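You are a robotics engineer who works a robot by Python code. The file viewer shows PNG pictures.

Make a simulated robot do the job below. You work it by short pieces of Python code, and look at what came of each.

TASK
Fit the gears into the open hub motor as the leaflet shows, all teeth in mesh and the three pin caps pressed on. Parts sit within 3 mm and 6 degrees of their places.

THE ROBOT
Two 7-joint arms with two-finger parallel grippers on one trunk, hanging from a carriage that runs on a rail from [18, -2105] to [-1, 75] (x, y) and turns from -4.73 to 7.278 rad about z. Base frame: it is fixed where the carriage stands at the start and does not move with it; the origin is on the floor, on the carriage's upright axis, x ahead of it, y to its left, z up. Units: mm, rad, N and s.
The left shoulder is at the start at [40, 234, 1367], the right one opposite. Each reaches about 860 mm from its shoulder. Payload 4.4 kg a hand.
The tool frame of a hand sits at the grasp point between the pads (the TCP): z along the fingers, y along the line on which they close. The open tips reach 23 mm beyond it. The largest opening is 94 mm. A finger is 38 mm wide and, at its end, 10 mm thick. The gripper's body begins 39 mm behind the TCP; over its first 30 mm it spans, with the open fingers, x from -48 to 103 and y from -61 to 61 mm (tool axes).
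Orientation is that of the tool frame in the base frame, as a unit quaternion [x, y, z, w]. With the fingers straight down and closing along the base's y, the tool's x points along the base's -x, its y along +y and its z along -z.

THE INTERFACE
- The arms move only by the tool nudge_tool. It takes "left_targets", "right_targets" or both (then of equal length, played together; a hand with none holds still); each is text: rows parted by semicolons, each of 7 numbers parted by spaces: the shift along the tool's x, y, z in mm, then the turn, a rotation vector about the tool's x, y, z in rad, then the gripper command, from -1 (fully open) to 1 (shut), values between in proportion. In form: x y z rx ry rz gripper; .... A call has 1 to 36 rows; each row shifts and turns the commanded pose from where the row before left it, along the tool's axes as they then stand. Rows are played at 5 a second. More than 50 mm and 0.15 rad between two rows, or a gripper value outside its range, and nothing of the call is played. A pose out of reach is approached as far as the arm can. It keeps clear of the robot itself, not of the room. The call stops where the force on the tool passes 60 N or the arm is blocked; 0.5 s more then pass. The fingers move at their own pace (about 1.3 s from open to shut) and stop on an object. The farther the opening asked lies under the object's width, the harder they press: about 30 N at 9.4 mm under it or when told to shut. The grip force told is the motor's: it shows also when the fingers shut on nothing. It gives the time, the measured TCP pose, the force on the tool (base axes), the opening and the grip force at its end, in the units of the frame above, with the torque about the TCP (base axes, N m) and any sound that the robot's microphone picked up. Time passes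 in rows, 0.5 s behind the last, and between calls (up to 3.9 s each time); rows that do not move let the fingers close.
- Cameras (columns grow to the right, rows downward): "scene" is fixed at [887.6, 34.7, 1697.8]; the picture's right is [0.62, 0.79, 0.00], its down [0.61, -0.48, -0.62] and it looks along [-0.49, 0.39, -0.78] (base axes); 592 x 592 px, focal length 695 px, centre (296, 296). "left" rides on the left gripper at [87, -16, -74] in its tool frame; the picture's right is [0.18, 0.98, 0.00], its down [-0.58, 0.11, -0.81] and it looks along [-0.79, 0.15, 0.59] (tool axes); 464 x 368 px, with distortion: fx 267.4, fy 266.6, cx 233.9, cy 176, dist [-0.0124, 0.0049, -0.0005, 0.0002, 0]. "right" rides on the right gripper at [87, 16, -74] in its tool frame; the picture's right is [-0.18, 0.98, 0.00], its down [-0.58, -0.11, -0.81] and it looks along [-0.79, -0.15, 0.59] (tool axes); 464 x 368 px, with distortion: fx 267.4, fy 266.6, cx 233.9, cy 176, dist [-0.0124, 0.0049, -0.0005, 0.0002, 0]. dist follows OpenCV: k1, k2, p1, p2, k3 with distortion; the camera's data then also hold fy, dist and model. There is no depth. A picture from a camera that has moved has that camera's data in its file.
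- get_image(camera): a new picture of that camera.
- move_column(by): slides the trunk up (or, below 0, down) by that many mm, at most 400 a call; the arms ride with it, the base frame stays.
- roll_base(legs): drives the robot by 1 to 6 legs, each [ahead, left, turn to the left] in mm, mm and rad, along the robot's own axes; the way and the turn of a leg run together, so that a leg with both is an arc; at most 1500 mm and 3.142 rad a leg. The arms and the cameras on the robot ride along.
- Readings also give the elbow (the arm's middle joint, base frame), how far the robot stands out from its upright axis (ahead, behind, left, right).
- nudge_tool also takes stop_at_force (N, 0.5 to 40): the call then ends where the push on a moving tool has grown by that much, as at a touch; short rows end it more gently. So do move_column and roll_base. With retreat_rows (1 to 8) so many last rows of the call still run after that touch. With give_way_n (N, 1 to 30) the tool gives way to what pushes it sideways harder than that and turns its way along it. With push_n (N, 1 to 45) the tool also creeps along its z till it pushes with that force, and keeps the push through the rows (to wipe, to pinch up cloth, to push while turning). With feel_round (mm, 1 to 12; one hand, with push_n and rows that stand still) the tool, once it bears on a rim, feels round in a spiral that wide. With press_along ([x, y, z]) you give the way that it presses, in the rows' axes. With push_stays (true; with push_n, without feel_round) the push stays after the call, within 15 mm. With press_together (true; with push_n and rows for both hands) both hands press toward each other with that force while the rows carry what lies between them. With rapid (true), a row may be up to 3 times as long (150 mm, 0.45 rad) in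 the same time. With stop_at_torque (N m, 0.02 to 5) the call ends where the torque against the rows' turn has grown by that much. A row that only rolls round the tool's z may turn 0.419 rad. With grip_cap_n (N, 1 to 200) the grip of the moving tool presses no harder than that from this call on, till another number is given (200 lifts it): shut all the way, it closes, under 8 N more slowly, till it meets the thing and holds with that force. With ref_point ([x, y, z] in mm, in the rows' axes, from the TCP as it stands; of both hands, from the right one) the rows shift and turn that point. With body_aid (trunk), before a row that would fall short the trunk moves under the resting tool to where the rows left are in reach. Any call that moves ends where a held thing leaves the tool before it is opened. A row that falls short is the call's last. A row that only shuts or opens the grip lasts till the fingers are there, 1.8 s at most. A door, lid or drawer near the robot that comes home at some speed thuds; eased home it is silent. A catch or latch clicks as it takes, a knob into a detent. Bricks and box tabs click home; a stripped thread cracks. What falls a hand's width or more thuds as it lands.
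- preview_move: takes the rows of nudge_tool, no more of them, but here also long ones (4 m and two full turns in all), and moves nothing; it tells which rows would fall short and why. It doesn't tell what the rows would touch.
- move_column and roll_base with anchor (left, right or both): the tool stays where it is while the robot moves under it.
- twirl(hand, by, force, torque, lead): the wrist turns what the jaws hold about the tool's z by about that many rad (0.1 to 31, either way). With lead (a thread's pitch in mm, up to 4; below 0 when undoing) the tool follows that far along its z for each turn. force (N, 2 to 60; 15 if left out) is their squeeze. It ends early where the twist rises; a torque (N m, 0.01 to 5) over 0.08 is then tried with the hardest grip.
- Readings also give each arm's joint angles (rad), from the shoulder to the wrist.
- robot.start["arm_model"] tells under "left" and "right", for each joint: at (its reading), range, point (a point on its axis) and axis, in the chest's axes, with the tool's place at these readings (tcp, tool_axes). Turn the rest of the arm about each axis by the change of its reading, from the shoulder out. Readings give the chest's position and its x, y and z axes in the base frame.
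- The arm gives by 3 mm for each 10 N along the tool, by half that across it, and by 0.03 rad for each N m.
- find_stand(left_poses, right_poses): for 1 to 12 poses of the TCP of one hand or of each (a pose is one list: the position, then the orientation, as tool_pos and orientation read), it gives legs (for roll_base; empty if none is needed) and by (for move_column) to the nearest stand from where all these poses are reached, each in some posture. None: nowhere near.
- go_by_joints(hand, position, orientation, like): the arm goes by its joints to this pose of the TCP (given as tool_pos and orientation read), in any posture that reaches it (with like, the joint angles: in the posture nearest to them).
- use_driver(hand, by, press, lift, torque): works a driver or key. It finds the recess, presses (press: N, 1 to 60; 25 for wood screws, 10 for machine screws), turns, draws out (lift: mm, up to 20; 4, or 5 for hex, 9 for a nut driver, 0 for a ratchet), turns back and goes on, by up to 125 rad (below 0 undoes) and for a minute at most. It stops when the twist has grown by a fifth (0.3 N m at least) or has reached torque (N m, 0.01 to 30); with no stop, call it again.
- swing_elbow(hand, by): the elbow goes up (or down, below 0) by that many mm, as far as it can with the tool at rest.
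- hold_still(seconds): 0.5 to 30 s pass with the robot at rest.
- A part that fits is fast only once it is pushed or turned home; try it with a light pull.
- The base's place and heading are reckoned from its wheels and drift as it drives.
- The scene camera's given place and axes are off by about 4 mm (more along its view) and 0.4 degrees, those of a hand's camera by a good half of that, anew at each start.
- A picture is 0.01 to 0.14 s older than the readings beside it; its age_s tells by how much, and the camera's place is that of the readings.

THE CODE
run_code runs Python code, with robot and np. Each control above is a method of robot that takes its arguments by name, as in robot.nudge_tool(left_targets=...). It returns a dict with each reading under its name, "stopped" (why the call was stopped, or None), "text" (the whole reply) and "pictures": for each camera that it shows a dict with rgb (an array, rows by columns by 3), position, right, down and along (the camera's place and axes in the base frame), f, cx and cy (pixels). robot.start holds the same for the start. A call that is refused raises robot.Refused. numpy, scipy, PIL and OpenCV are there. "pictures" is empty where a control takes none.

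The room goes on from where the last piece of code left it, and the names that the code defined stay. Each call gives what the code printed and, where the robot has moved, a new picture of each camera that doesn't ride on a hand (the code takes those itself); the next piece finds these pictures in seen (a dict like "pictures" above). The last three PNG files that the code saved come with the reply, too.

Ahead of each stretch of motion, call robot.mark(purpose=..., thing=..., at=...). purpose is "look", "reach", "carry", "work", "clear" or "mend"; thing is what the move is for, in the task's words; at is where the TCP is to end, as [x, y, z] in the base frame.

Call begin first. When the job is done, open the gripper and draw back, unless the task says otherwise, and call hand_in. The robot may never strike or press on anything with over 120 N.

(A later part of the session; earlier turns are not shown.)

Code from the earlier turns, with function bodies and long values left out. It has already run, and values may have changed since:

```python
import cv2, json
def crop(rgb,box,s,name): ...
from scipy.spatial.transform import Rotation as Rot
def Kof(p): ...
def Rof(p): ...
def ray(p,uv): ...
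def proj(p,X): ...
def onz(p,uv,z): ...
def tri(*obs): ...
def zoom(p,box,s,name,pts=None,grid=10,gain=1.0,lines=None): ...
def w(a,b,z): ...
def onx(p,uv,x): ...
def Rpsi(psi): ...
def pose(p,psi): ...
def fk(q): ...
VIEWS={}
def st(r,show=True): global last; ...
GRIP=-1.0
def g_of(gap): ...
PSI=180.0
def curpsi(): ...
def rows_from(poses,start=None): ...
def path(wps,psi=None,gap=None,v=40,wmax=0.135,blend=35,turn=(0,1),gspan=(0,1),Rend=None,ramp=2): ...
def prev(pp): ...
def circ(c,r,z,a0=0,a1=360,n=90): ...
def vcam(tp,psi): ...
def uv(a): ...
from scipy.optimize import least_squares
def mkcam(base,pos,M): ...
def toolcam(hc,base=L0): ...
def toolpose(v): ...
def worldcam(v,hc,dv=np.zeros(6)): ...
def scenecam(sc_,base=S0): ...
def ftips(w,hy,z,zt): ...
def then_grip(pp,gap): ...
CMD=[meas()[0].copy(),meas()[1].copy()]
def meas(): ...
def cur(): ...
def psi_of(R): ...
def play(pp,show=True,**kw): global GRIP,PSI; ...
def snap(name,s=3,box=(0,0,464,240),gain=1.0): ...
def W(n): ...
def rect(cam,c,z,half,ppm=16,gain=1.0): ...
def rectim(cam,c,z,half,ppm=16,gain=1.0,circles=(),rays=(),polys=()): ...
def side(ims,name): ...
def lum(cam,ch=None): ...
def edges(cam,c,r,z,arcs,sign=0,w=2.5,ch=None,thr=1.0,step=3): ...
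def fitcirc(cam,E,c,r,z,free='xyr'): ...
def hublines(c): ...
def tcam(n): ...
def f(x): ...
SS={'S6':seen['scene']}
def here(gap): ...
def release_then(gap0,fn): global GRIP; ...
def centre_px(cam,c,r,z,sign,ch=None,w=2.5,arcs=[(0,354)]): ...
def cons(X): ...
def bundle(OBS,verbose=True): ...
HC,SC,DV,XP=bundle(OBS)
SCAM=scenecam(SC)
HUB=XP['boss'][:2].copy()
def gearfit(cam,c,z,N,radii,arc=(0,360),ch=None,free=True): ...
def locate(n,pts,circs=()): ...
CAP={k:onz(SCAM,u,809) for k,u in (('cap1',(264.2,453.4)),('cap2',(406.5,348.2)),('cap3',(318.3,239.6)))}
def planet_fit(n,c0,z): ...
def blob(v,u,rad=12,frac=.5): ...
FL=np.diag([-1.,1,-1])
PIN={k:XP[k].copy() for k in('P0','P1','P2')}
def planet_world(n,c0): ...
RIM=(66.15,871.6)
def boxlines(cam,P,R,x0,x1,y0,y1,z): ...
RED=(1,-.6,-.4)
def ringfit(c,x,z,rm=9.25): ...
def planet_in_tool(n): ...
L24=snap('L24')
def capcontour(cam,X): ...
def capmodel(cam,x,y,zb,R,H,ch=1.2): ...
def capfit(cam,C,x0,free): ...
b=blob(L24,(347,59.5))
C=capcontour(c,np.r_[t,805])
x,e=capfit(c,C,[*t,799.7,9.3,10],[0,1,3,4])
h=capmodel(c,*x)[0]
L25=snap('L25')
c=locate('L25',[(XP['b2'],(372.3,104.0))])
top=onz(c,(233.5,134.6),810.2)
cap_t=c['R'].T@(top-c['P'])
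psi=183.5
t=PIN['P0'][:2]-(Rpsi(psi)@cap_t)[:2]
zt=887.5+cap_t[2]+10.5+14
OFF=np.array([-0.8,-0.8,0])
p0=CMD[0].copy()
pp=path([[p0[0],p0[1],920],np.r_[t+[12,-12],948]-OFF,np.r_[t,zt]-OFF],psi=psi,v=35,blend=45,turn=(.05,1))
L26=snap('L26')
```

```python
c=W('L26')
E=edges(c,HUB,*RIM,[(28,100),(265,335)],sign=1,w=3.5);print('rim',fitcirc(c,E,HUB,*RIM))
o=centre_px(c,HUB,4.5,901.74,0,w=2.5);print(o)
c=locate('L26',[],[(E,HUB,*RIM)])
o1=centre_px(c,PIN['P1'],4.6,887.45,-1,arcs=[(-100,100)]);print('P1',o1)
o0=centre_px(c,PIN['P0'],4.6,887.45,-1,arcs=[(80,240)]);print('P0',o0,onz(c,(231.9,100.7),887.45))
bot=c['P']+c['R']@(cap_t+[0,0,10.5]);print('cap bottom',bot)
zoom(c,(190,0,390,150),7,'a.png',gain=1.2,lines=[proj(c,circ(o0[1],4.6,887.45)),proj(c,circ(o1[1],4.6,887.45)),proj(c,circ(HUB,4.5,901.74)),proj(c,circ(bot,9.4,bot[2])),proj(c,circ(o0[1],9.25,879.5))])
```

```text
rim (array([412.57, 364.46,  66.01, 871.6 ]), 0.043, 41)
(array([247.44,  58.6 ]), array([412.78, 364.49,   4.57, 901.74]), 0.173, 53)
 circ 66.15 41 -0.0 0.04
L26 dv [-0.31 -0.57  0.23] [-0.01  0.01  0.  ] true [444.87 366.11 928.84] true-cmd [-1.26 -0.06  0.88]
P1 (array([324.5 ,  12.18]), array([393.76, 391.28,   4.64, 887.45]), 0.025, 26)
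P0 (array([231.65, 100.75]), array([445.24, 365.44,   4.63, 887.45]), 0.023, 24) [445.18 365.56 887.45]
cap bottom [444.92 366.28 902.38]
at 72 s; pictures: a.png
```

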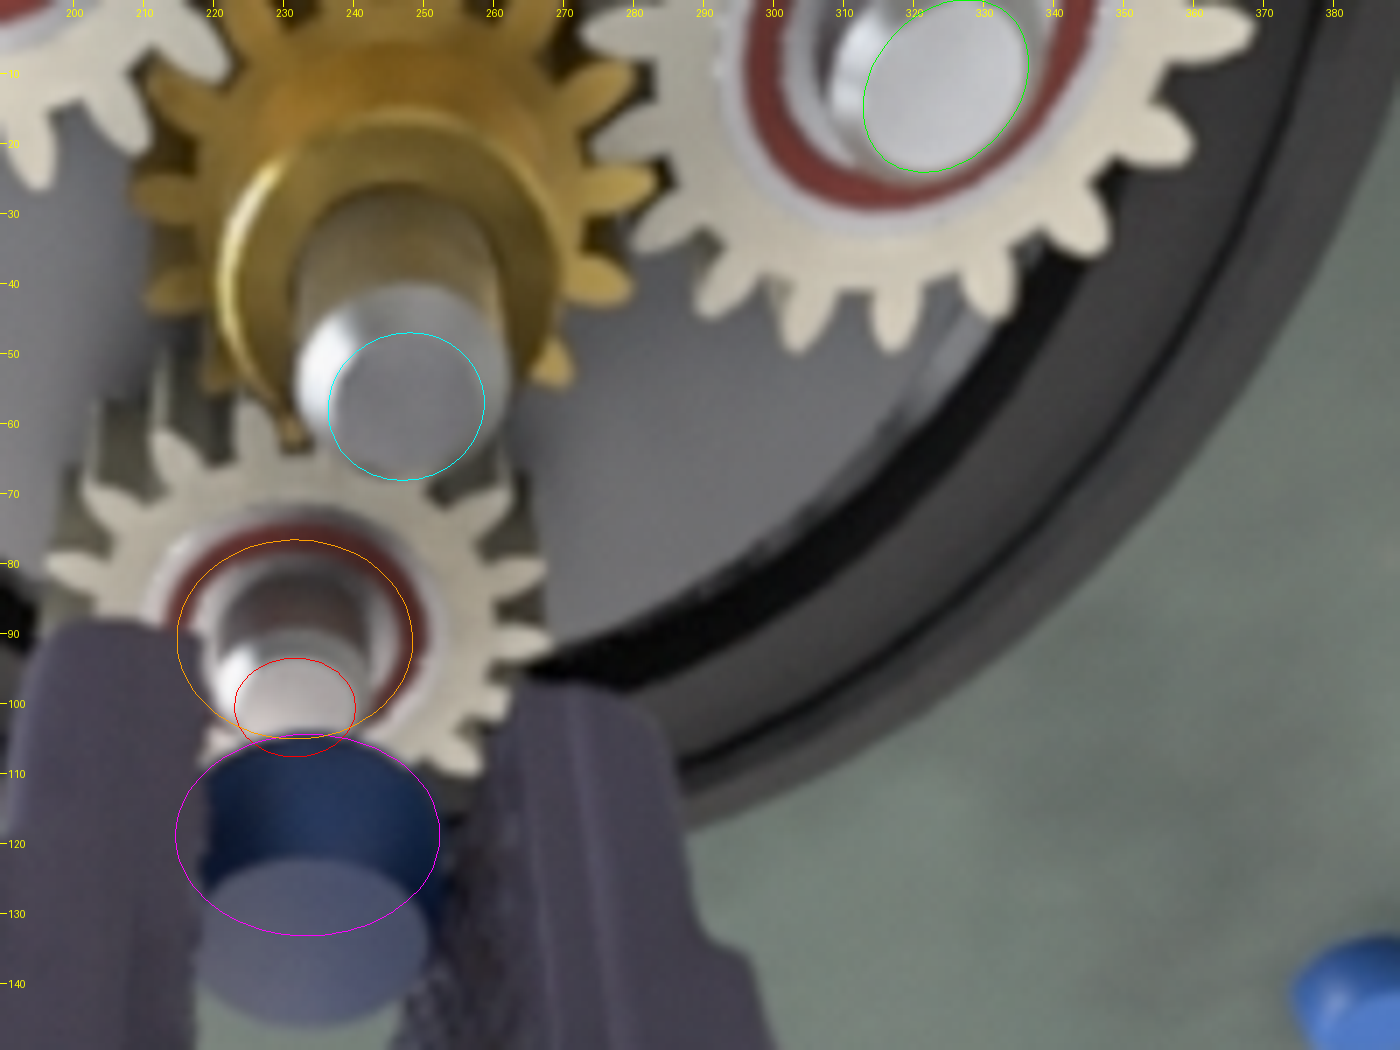

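```python
robot.mark(purpose='work',thing='first pin cap',at=[445.2,365.4,906])
p0=CMD[0]+[0.3,-0.7,0];R1=CMD[1]
poses=[(p0-[0,0,d],R1,GRIP) for d in (4,9,13,16,18,20,22,24,25.5,27)]
play((poses,PSI),stop_at_force=10)
L27=snap('L27')
zoom(L27,(185,85,285,175),10,'a.png',grid=5,gain=1.3)
```

```text
t 74.3 pos [445.1 365.  910.9] psi 183.44 tilt [-0.01  0.34] F [ 1.1  0.8 -0.7] T [ 0.01 -0.05  0.01] gap 18.1 grip 29.4 
   q [ 0.77  1.12 -0.93  1.96  1.23 -1.6   0.79] elbow [ 182.   559.6 1072.1] chest 1196.2 stopped stopped in row 8 (left hand): the force on the tool changed by as much as was asked; the commanded pose now lies on the row's line, as far along as the tool got
   >> ["left joints allow a turn about the tool's z of: [3.84, -2.269]", "stopped in row 8 (left hand): the force on the tool changed by as much as was asked; the commanded pose now lies on the row's line, as far along as the tool got"]
   cmd [446.43 365.47 900.96] 183.50 meas-cmd [-1.33 -0.47  9.94]
L27 pose [445.9  365.7  910.95] psi 183.47 tilt [-0.01  0.34] cam-in-tool [ 85.2  -13.97 -74.1 ] pose-cmd [-0.53  0.23  9.99]
at 74 s; pictures: scene, L27.png, a.png
```

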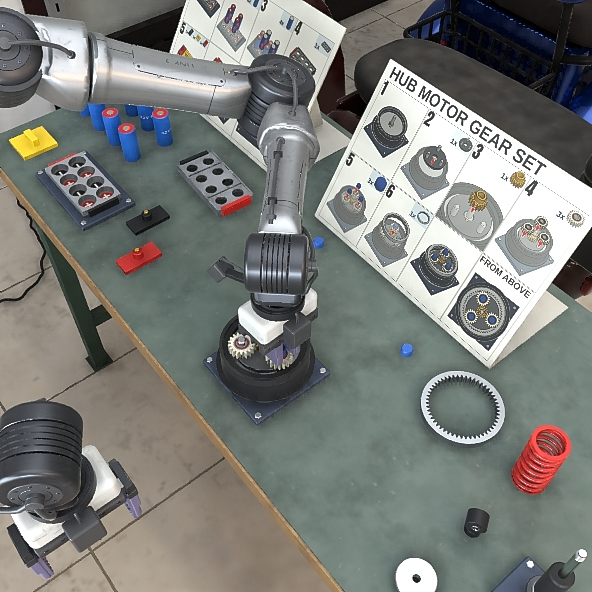

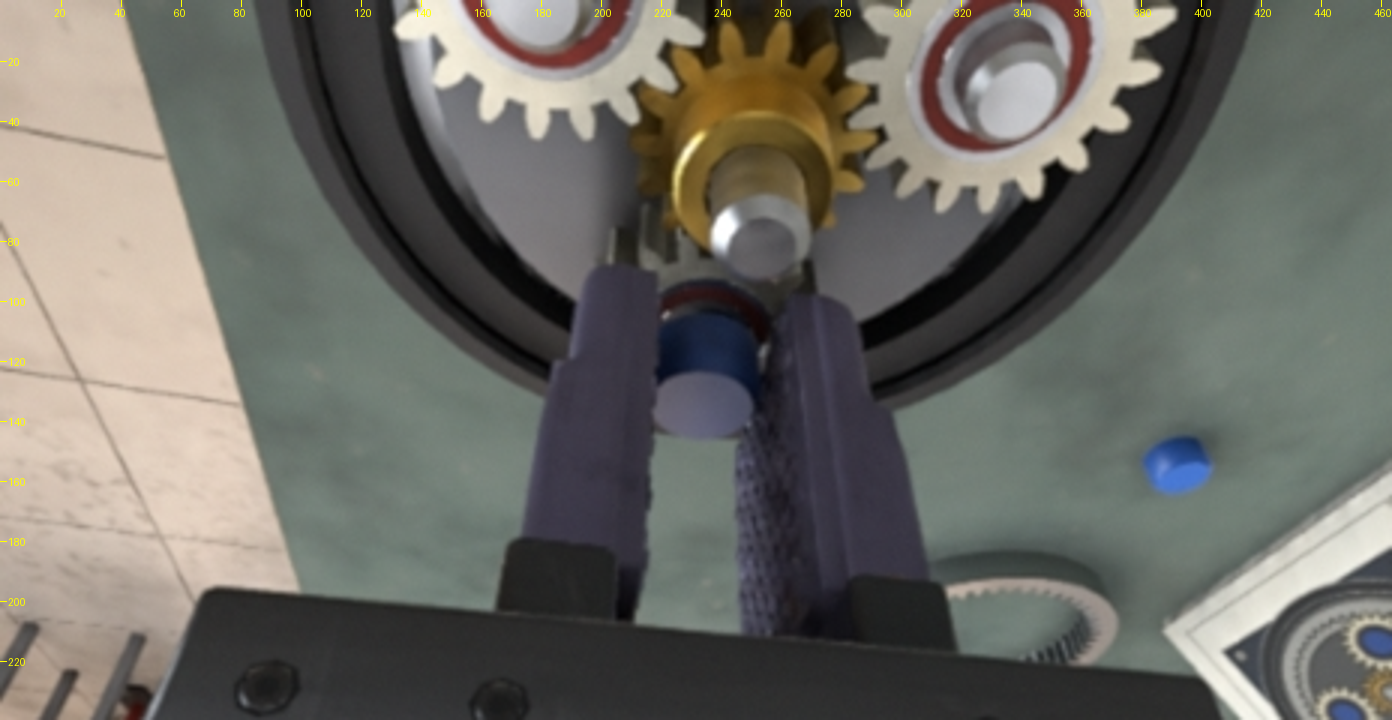

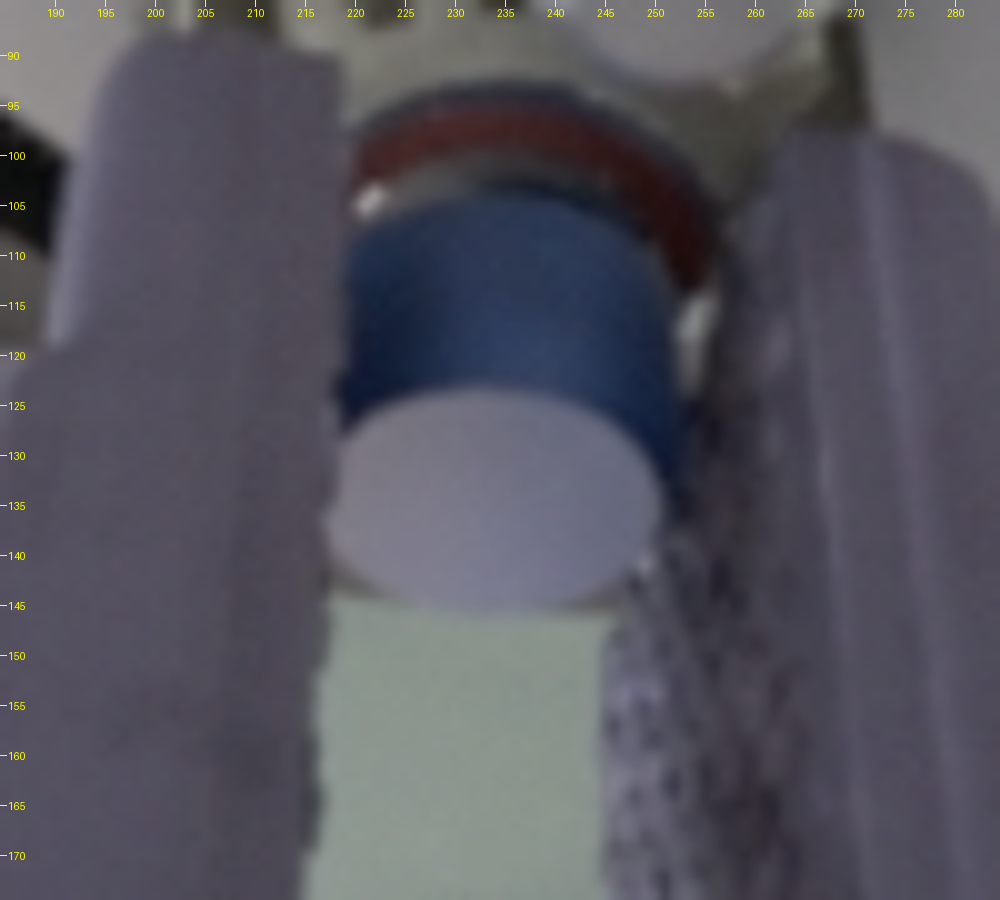

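```python
c=W('L27')
E=edges(c,HUB,*RIM,[(30,100),(262,332)],sign=1,w=4);print('rim',fitcirc(c,E,HUB,*RIM))
PIN['P0']=np.array([445.22,365.5,887.45]);PIN['P1']=np.array([393.8,391.28,887.45])
c=locate('L27',[],[(E,HUB,*RIM)])
print('P1',centre_px(c,PIN['P1'],4.6,887.45,-1,arcs=[(-60,200)]))
print('shaft',centre_px(c,HUB,4.5,901.74,1,arcs=[(80,300)]))
Er=edges(c,PIN['P0'],10.5,879,[(100,230)],sign=-1,ch=RED,step=6);print('ring0',fitcirc(c,Er,PIN['P0'],10.5,879,'xy'))
def tiltfit(n):
    t=tcam(n);C0=FL@cap_t
    E=np.r_[edges(t,C0,8.2,C0[2],[(100,260)],sign=-1,step=5,w=3),edges(t,C0,8.2,C0[2],[(-40,60)],sign=-1,ch=(0,-1,1),step=5,w=3)]
    Eb=edges(t,C0,9.4,C0[2]-10.5,[(130,235)],sign=-1,ch=(-.7,-.3,1),step=5,w=3)
    def f(x):
        R=Rot.from_rotvec([0,x[3],0]).as_matrix();out=[]
        for EE,r,dz in((E,8.15,0),(Eb,9.4,-10.5)):
            o=x[:3]+R[:,2]*dz;d=ray(t,EE);s=((o-t['position'])@R[:,2])/(d@R[:,2]);out.append(np.linalg.norm(t['position']+d*s[:,None]-o,axis=1)-r)
        return np.r_[np.concatenate(out),(x[2]-C0[2])*2]
    s=least_squares(f,np.r_[C0,0],loss='soft_l1',f_scale=.1);print(n,'top',s.x[:3],'tilt',np.degrees(s.x[3]).round(2),'res',np.median(np.abs(s.fun)).round(3))
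for n in('L25','L26','L27'): tiltfit(n)
S27=scenecam(SC,seen['scene'])
zoom(S27,(255,330,305,378),18,'a.png',grid=5,lines=[boxlines(S27,c['P'],c['R'],-18.5,18.5,-19,-9,23),proj(S27,circ(PIN['P0'],20,879.3))])
```

```text
rim (array([412.6 , 364.88,  66.  , 871.6 ]), 0.033, 39)
 circ 66.15 39 -0.0 0.03
L27 dv [-0.33 -0.99  0.21] [-0.    0.01  0.  ] true [445.57 364.71 911.16] true-cmd [-0.86 -0.76 10.21]
P1 (array([338.67,  33.6 ]), array([394.13, 391.31,   4.56, 887.45]), 0.029, 44)
shaft (array([253.54,  82.32]), array([411.91, 363.75,   4.08, 901.74]), 0.029, 36)
ring0 (array([445.64, 365.57,  10.5 , 879.  ]), 0.053, 22)
L25 top [ -0.29  -0.06 -15.43] tilt 0.97 res 0.086
L26 top [  0.23   0.13 -15.95] tilt 0.93 res 0.076
L27 top [ -1.41  -0.34 -13.9 ] tilt 5.4 res 0.083
at 74 s; pictures: a.png
```

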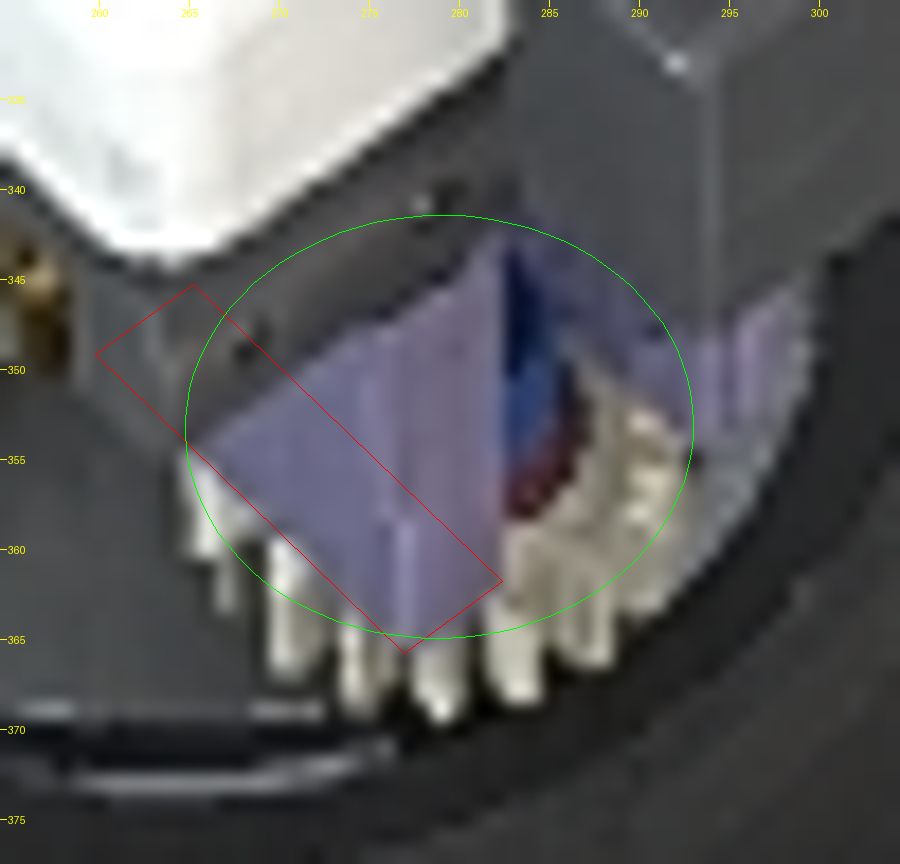

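```python
CMD[0]=np.array([446.43,365.47,910.5])
p0=CMD[0]+[-0.8,0.6,0];R1=CMD[1]
poses=[(p0-[0,0,d],R1,GRIP) for d in (0.3,0.8,2,3.5,5,6.5,8,9.5,11,12.5)]
play((poses,PSI),stop_at_force=22)
L28=snap('L28');tiltfit('L28')
zoom(L28,(185,85,285,175),10,'a.png',grid=5,gain=1.3)
```

```text
t 76.5 pos [445.7 366.5 906.8] psi 183.44 tilt [ 0.   -0.11] F [-5.2 -1.  20. ] T [0.02 0.11 0.02] gap 18.1 grip 29.8 
   q [ 0.76  1.11 -0.93  1.96  1.23 -1.58  0.79] elbow [ 184.9  561.5 1074.5] chest 1195.0 stopped None
   >> ["left joints allow a turn about the tool's z of: [3.84, -2.269]", 'heard: snap']
   cmd [445.63 366.07 898.  ] 183.50 meas-cmd [0.07 0.43 8.8 ]
L28 pose [445.56 366.38 906.7 ] psi 183.44 tilt [ 0.08 -0.11] cam-in-tool [ 87.38 -15.44 -73.56] pose-cmd [-0.07  0.31  8.7 ]
L28 top [ -1.65  -0.47 -13.56] tilt 4.46 res 0.067
at 77 s; pictures: scene, L28.png, a.png
```

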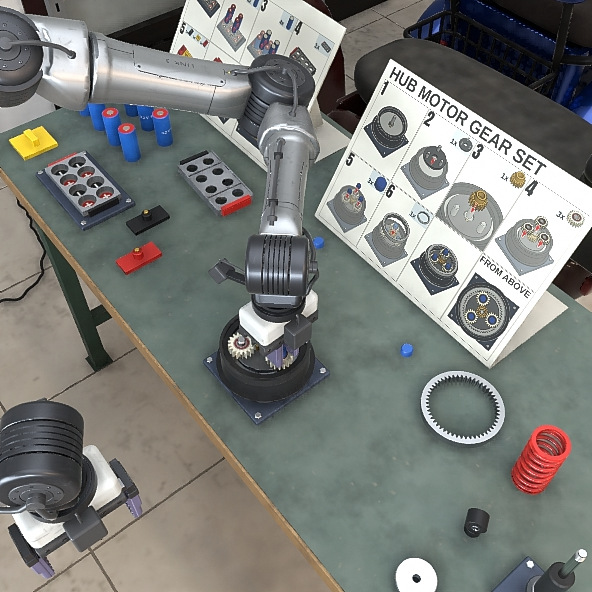

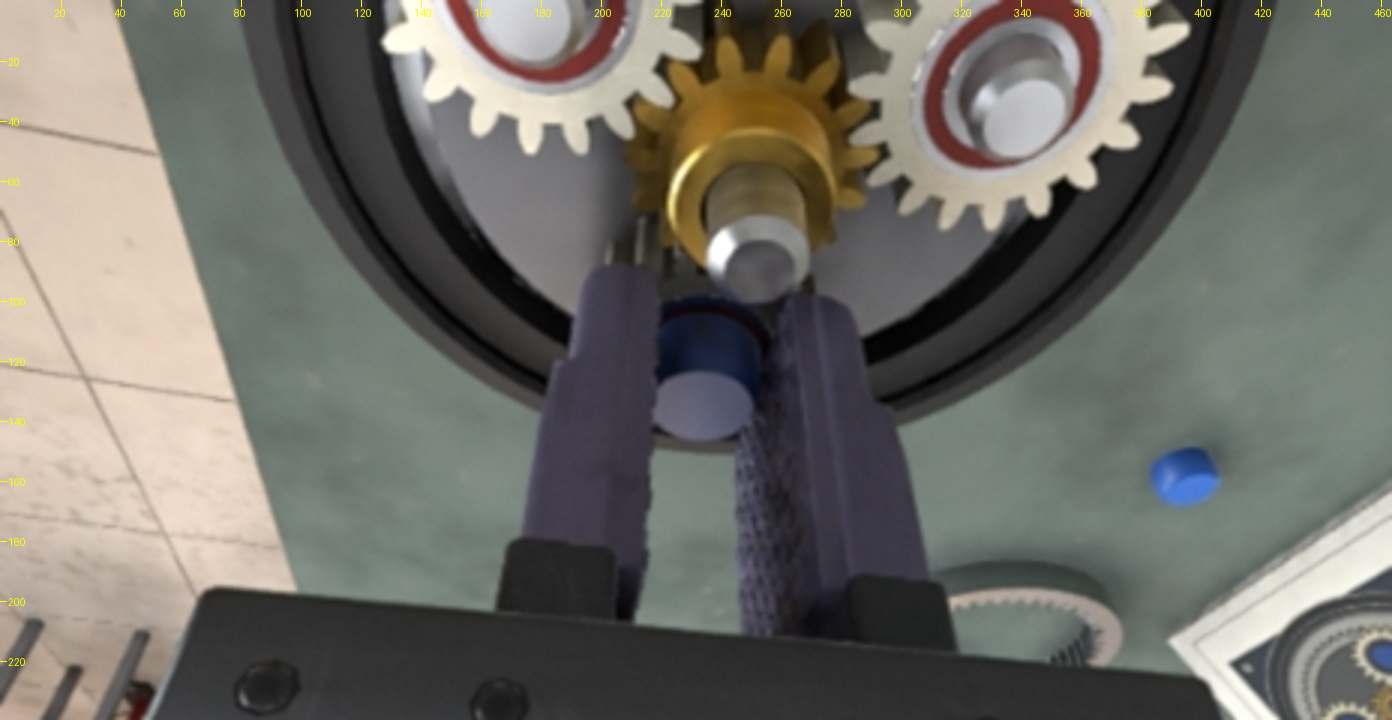

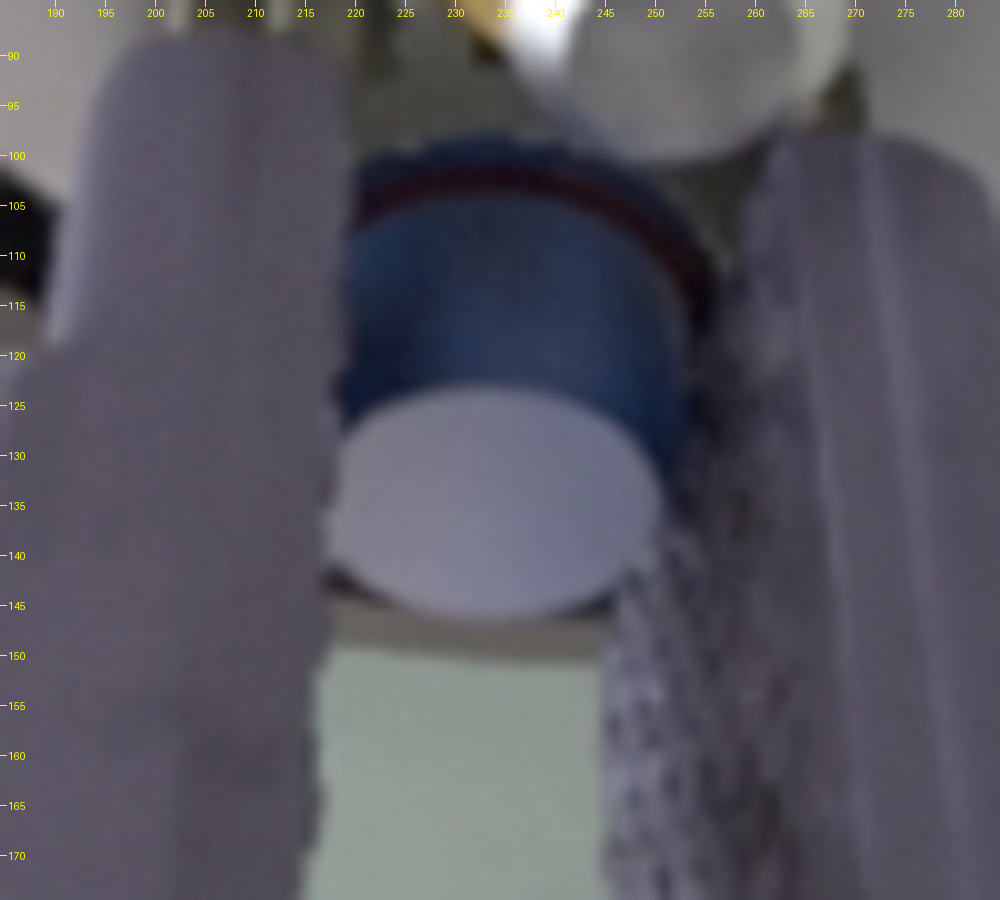

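```python
p0=CMD[0].copy();R1=CMD[1]
poses=[(p0+d,R1,GRIP) for d in ([-1.3,-0.2,0],[-1.3,-0.2,0],[-0.7,-0.1,4],[0,0,8],[0.1,0,10.2],[0.1,0,10.2],[0.1,0,10.2],[0.1,0,10.2])]
play((poses,PSI))
L29=snap('L29');tiltfit('L29')
side([zoom(VIEWS[n],(200,85,270,160),8,'a.png',grid=5,gain=1.3) for n in('L28','L29')],'a.png')
```

```text
t 78.2 pos [446.  365.7 906.6] psi 183.44 tilt [-0.11 -0.12] F [ 0.4  0.5 -5.5] T [ 0.01 -0.07  0.02] gap 18.1 grip 29.5 
   q [ 0.76  1.12 -0.93  1.96  1.23 -1.59  0.79] elbow [ 184.9  561.5 1074.5] chest 1195.6 stopped None
   >> ["left joints allow a turn about the tool's z of: [3.84, -2.269]"]
   cmd [445.73 366.07 908.2 ] 183.50 meas-cmd [ 0.27 -0.37 -1.6 ]
L29 pose [445.52 365.65 907.65] psi 183.44 tilt [-0.01 -0.1 ] cam-in-tool [ 88.12 -15.3  -75.79] pose-cmd [-0.21 -0.42 -0.55]
L29 top [ -1.53  -0.44 -13.67] tilt 3.8 res 0.07
at 78 s; pictures: scene, L29.png, a.png
```

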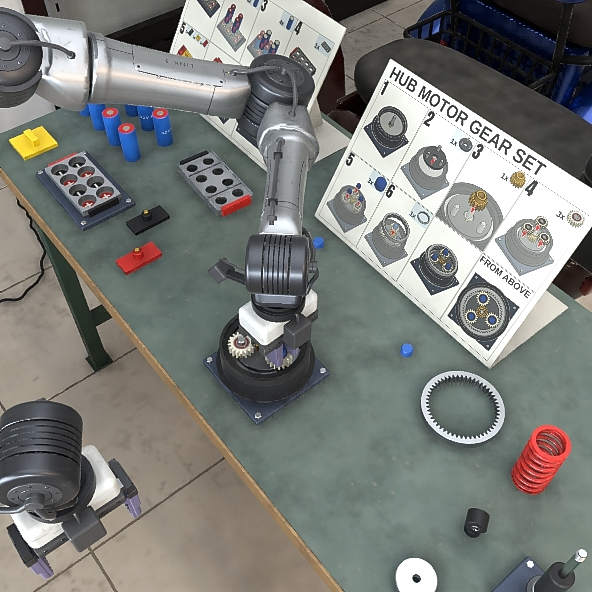

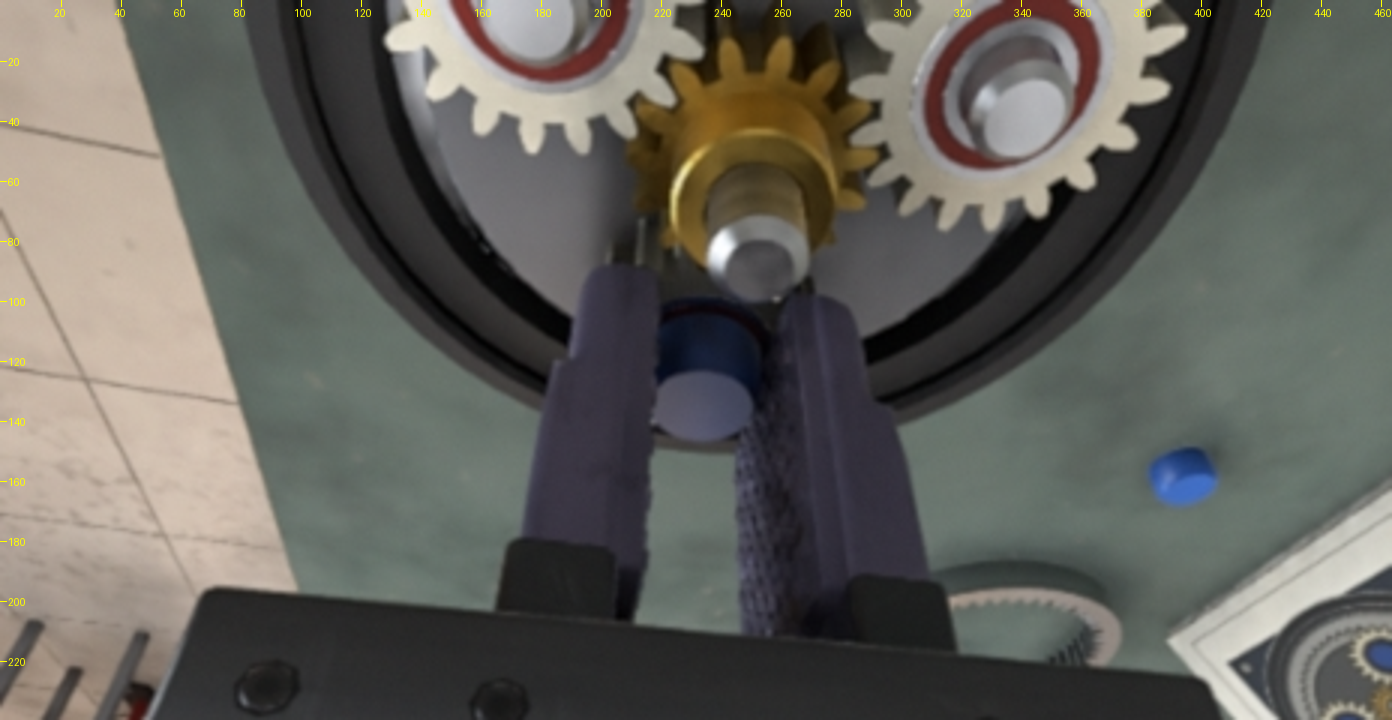

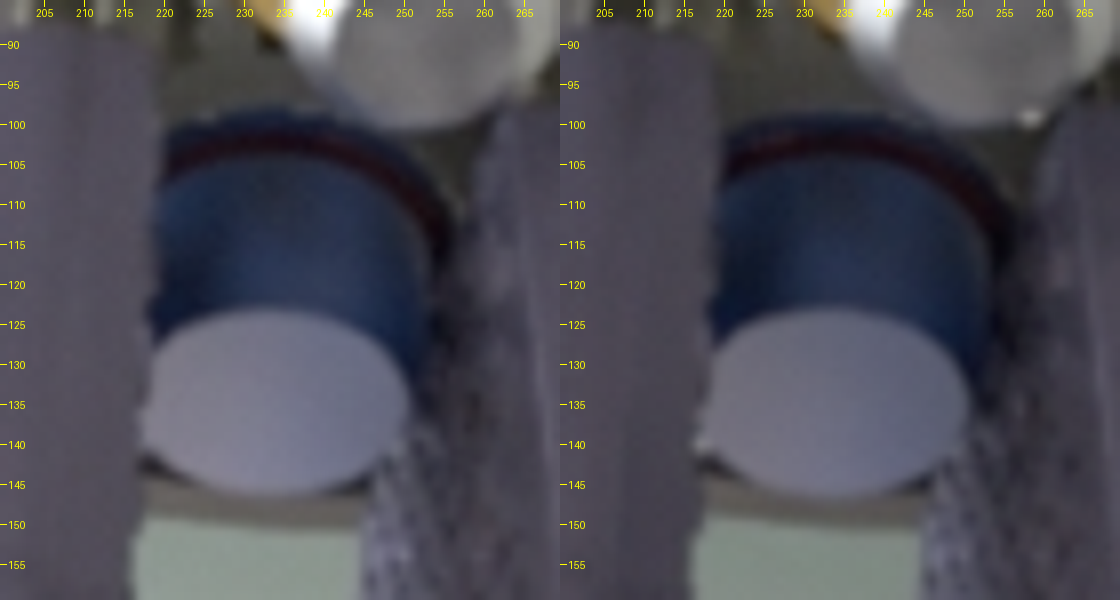

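```python
robot.mark(purpose='clear',thing='first pin cap',at=[445,365.5,940])
play(([(CMD[0]+[0,0,-1.5],CMD[1],GRIP),(CMD[0]+[0,0,-1.5],CMD[1],g_of(27))],PSI),show=False)
p0=CMD[0].copy();t=np.array([521.8,555.1]);OFF=np.array([-0.5,-0.8,0.3])
robot.mark(purpose='reach',thing='second pin cap',at=[t[0],t[1],826])
pp=path([p0+[0,0,34],np.r_[t+[-6,-14],928]-OFF,np.r_[t,860]-OFF],psi=213,gap=36,turn=(0.12,1),gspan=(0.1,.6),v=38,blend=24)
prev(pp);play(pp)
L30=snap('L30')
SS['S30']=robot.get_image(camera='scene')['pictures']['scene'];S30=scenecam(SC,SS['S30'])
c=W('L30');C=capcontour(c,np.r_[t,805]);x,e=capfit(c,C,[*t,799.7,9.4,10.5],[0,1,3,4]);print(x,e)
zoom(S30,(215,298,315,385),10,'a.png',grid=5)
```

```text
10 rows; every row is in reach
t 81.4 pos [520.7 552.9 860.9] psi 212.99 tilt [ 0.1  -0.33] F [-1.1 -0.8  0.7] T [-0.04  0.   -0.02] gap 35.9 grip 0.1 
   q [ 0.78  1.06 -0.84  1.26  1.24 -1.47  0.65] elbow [ 198.   546.7 1066.8] chest 1195.6 stopped None
   >> ["left joints allow a turn about the tool's z of: [3.665, -2.443]"]
   cmd [522.3 555.9 859.7] 213.00 meas-cmd [-1.6 -3.   1.2]
L30 pose [521.21 552.74 860.74] psi 212.96 tilt [ 0.11 -0.29] cam-in-tool [ 86.31 -16.01 -73.56] pose-cmd [-1.09 -3.16  1.04]
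[521.25 554.9  799.7    9.37  10.41] 0.12
at 81 s; pictures: scene, L30.png, a.png
```

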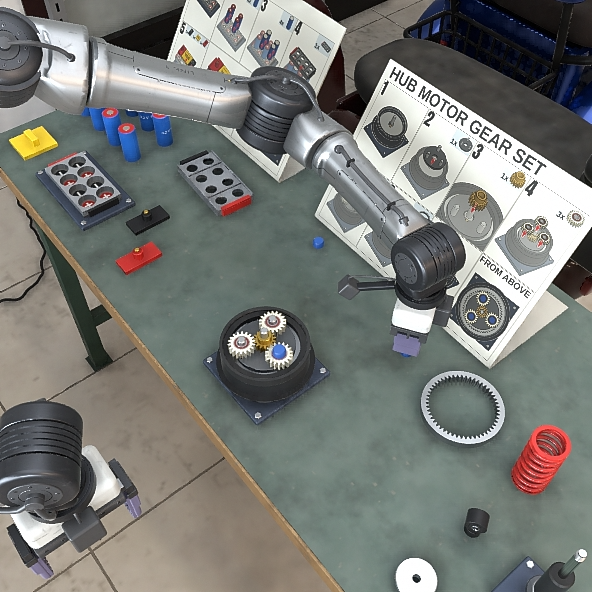

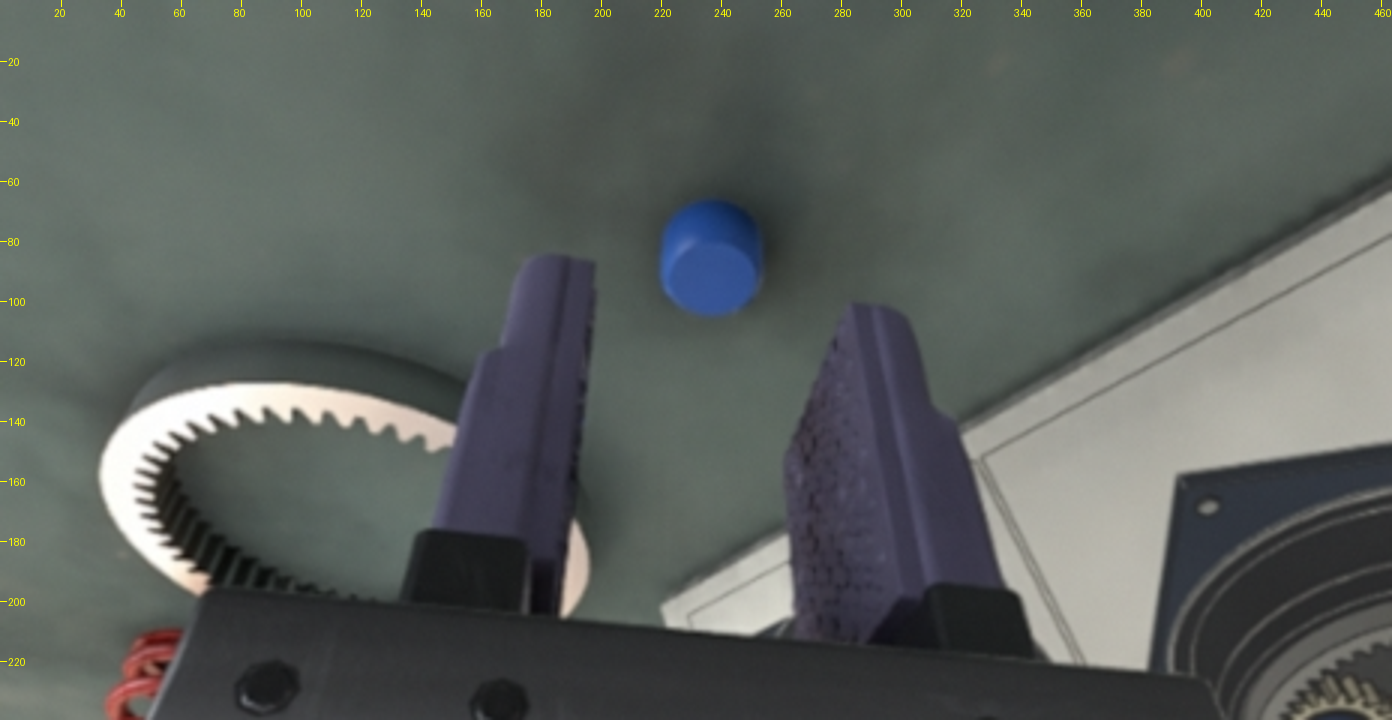

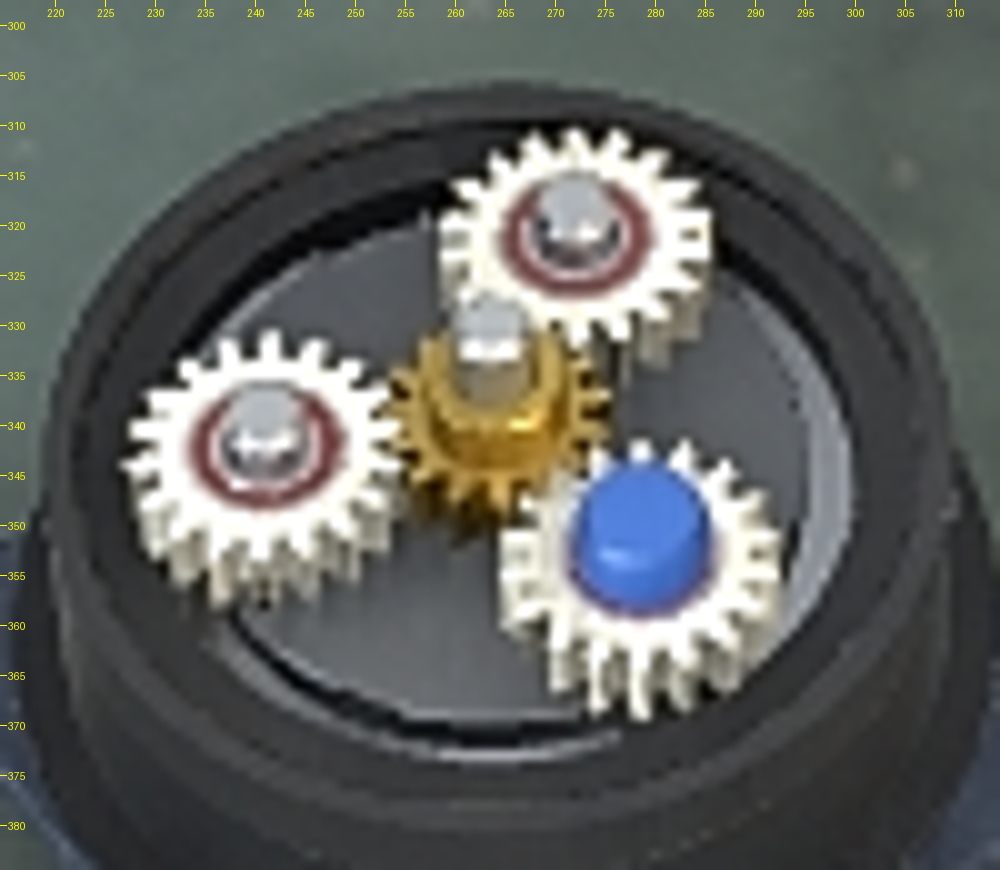

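```python
OFF=np.array([-1.0,-2.8,0.1]);t=x[:2].copy()
robot.mark(purpose='reach',thing='second pin cap',at=[t[0],t[1],826])
play(then_grip(path([np.r_[t,845]-OFF,np.r_[t,825.5]-OFF],psi=213,gap=30,v=16),0))
L31=snap('L31');tiltfit('L31')
zoom(L31,(200,85,270,160),10,'a.png',gain=1.4)
for k in('P1','P2'):
    o=centre_px(S30,PIN[k],11.2,879.3,1,ch=(0,.5,.5));print(k,o)
```

```text
t 83.1 pos [521.9 554.8 827.6] psi 212.77 tilt [ 0.1  -0.33] F [ 0.4 -0.2  0. ] T [ 0.01  0.02 -0.01] gap 18.0 grip 30.3 
   q [ 0.76  1.03 -0.89  1.19  1.24 -1.4   0.62] elbow [ 202.3  543.3 1055.3] chest 1195.7 stopped None
   >> ["left joints allow a turn about the tool's z of: [3.665, -2.443]"]
   cmd [522.25 557.7  825.4 ] 213.00 meas-cmd [-0.35 -2.9   2.2 ]
L31 pose [521.65 555.87 827.75] psi 212.88 tilt [ 0.12 -0.29] cam-in-tool [ 86.21 -13.51 -74.18] pose-cmd [-0.6  -1.84  2.35]
L31 top [ -1.21  -0.12 -15.56] tilt 1.23 res 0.173
P1 (array([272.06, 321.08]), array([394.2 , 391.77,  11.34, 879.3 ]), 0.157, 60)
P2 (array([241.17, 342.08]), array([396.96, 334.29,  11.17, 879.3 ]), 0.123, 60)
at 83 s; pictures: scene, L31.png, a.png
```

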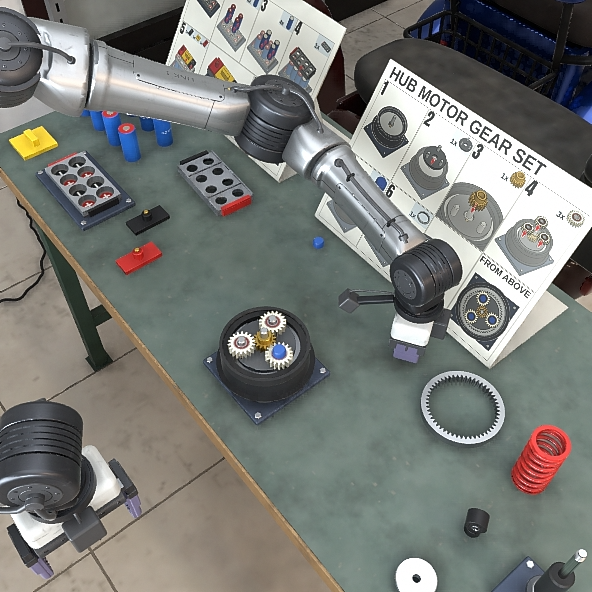

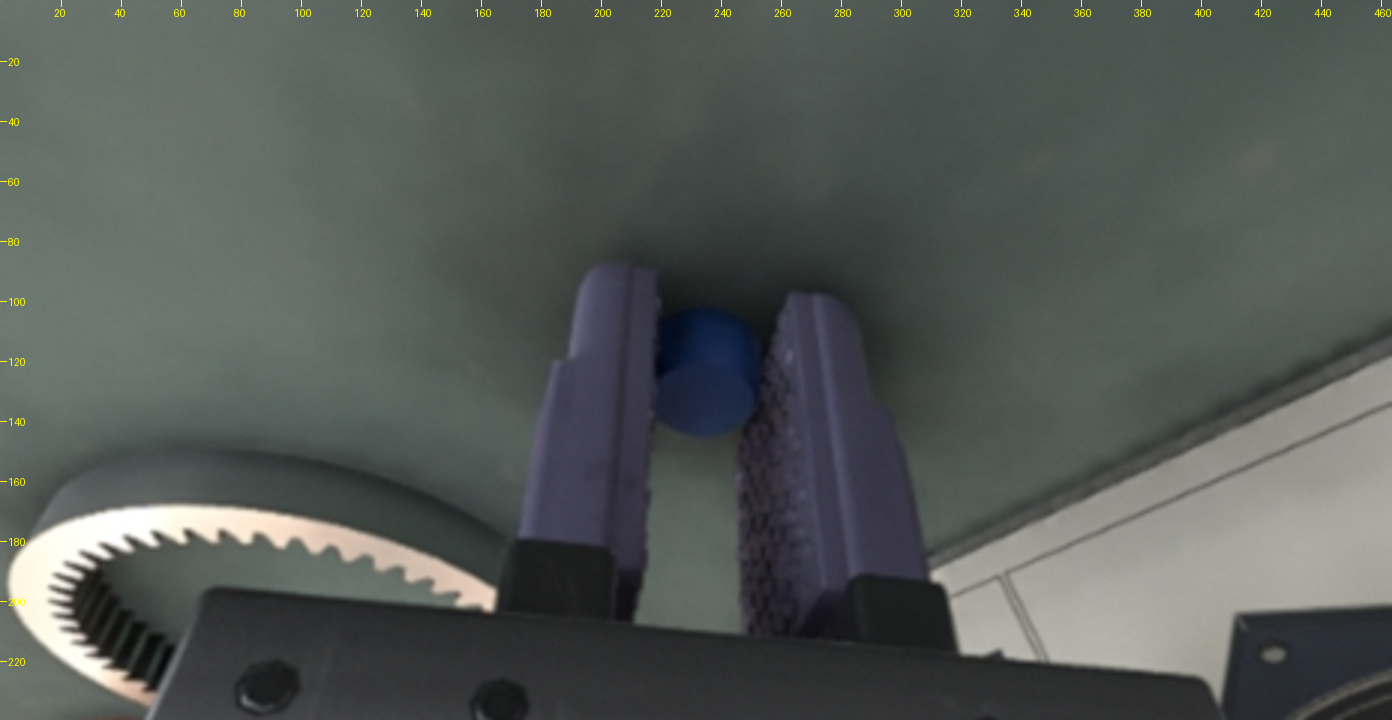

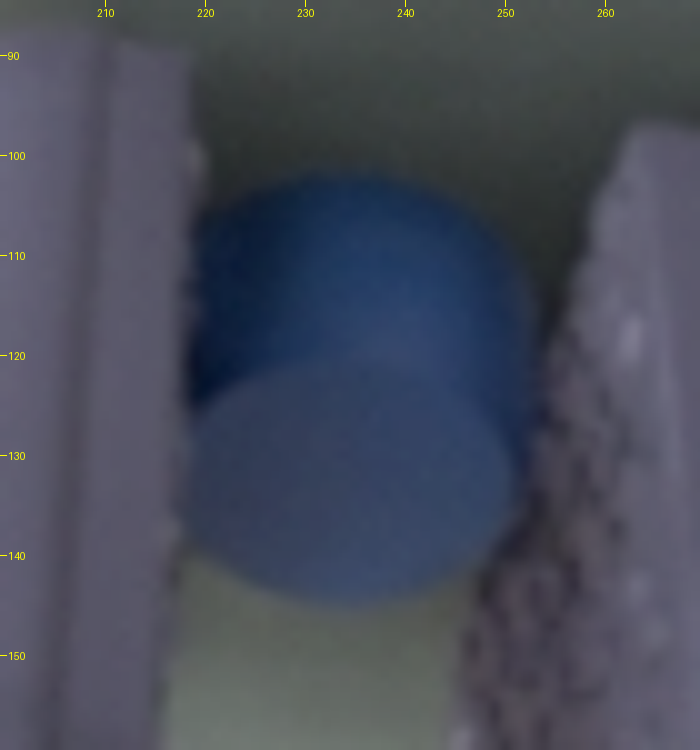

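```python
RZ=811.6
E=edges(SCAM,XP['ring'],60,RZ,[(0,357)],sign=-1);print('scene',fitcirc(SCAM,E,XP['ring'],60,RZ))
c=W('L30');E30=edges(c,XP['ring'],60,RZ,[(150,285),(50,95)],sign=-1,w=4);r30=fitcirc(c,E30,XP['ring'],60,RZ);print(r30)
c=W('L31');E31=edges(c,r30[0],r30[0][2],RZ,[(135,275)],sign=-1,w=4);print(fitcirc(c,E31,XP['ring'],60,RZ))
xh=np.r_[uv(213),0];capw=np.r_[t,810.2]
ph30=gearfit(W('L30'),r30[0],RZ,51,[50,50.5,51,51.5],(165,235.6),free=False);print(ph30,gearfit(c,r30[0],RZ,51,[50,50.5,51,51.5],(165,235.6),free=False))
def f(d):
    c=worldcam(L31,HC,d);e=np.linalg.norm(onz(c,E31,RZ)[:,:2]-r30[0][:2],axis=1)-r30[0][2]
    tp=onz(c,(233.6,133.0),810.2)
    lf=[tri((W('L30'),a),(c,b))[1][0] for a,b in(((402,168.5),(424,217.5)),)]
    return np.r_[d[:3]/.8,d[3:]/.001,e/.12*np.sqrt(6/len(e)),(tp-capw)@xh/.2]
s=least_squares(f,np.zeros(6),x_scale=[1,1,1,.002,.002,.002],loss='soft_l1');DV['L31']=s.x;c=W('L31')
top=onz(c,(233.6,133.0),810.2);cap_t=c['R'].T@(top-c['P']);print(s.x[:3],c['P'],top,cap_t)
```

```text
scene (array([645.28, 547.51,  60.41, 811.6 ]), 0.098, 120)
(array([649.2 , 547.02,  61.83, 811.6 ]), 0.092, 42)
(array([653.25, 547.27,  62.73, 811.6 ]), 0.087, 41)
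(array([649.2 , 547.02]), np.float64(4.57), np.float64(15.3)) (array([649.2 , 547.02]), np.float64(6.2), np.float64(9.5))
[-0.08  0.59 -2.01] [521.56 556.46 825.73] [520.54 555.46 810.2 ] [ 1.38 -0.19 15.53]
at 83 s; pictures: none, as the robot has not moved
```

```python
RZ=814.5;RC=np.array([646.5,546.3])
ES={'S':edges(SCAM,RC,60.3,RZ,[(0,357)],sign=-1)}
for n,arcs in(('L0',[(0,357)]),('L1',[(0,357)]),('L10',[(150,320)]),('L11',[(150,320)]),('L30',[(150,285),(55,90)]),('L31',[(140,275)])):
    ES[n]=edges(W(n) if n!='L31' else worldcam(L31,HC),RC,60.3,RZ,arcs,sign=-1,w=3.5)
vs=[k for k in ES if k!='S']
def f(x,rep=False):
    r=[]
    for i,k in enumerate(['S']+vs):
        if k=='S': c=SCAM
        else: d=x[4+6*(i-1):10+6*(i-1)];c=worldcam(VIEWS[k],HC,d);r+=[d[:3]/.7,d[3:]/.001]
        e=np.linalg.norm(onz(c,ES[k],x[3])[:,:2]-x[:2],axis=1)-x[2];r.append(e/(.15 if k in('L30','L31') else .35)*np.sqrt(6/len(e)))
        if k=='L30': cw=onz(c,proj(worldcam(L30,HC),capw)[0],810.2)
        if k=='L31':
            tp=onz(c,(233.6,133.0),810.2);r.append([(tp-cw)@xh/.15])
            if rep: print('cap_t',c['R'].T@(tp-c['P']))
        if rep: print(k,len(e),np.median(e).round(2),np.median(np.abs(e)).round(2),'' if k=='S' else d[:3])
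    return np.concatenate(r)
s=least_squares(f,np.r_[RC,60.3,RZ,np.zeros(6*len(vs))],x_scale='jac',loss='soft_l1');f(s.x,True);print(s.x[:4]);RC=s.x[:2];RR=s.x[2];RZ=s.x[3]
DV['L30']=s.x[-12:-6];DV['L31']=s.x[-6:]
for n in('L30','L31'): print(gearfit(W(n),RC,RZ,51,[50,50.5,51,51.5],(165,235.6),free=False))
side([rectim(W('L30'),RC,RZ,66,8,circles=[49,51,53.5,RR])],'a.png')
```

```text
S 120 -0.27 0.27 
L0 120 0.1 0.16 [ 0.06  0.33 -0.3 ]
L1 120 0.17 0.21 [ 0.82  0.02 -0.42]
L10 53 -0.01 0.06 [ 0.18 -0.13  0.15]
L11 47 0.04 0.15 [ 0.07 -0.1  -0.15]
L30 40 -0.02 0.06 [0.11 0.23 0.48]
cap_t [-0.32  0.14 17.29]
L31 41 0.01 0.06 [-0.96  0.5  -0.25]
[645.94 545.93  60.5  814.23]
(array([645.94, 545.93]), np.float64(4.18), np.float64(22.1))
(array([645.94, 545.93]), np.float64(4.13), np.float64(27.8))
at 83 s; pictures: a.png
```

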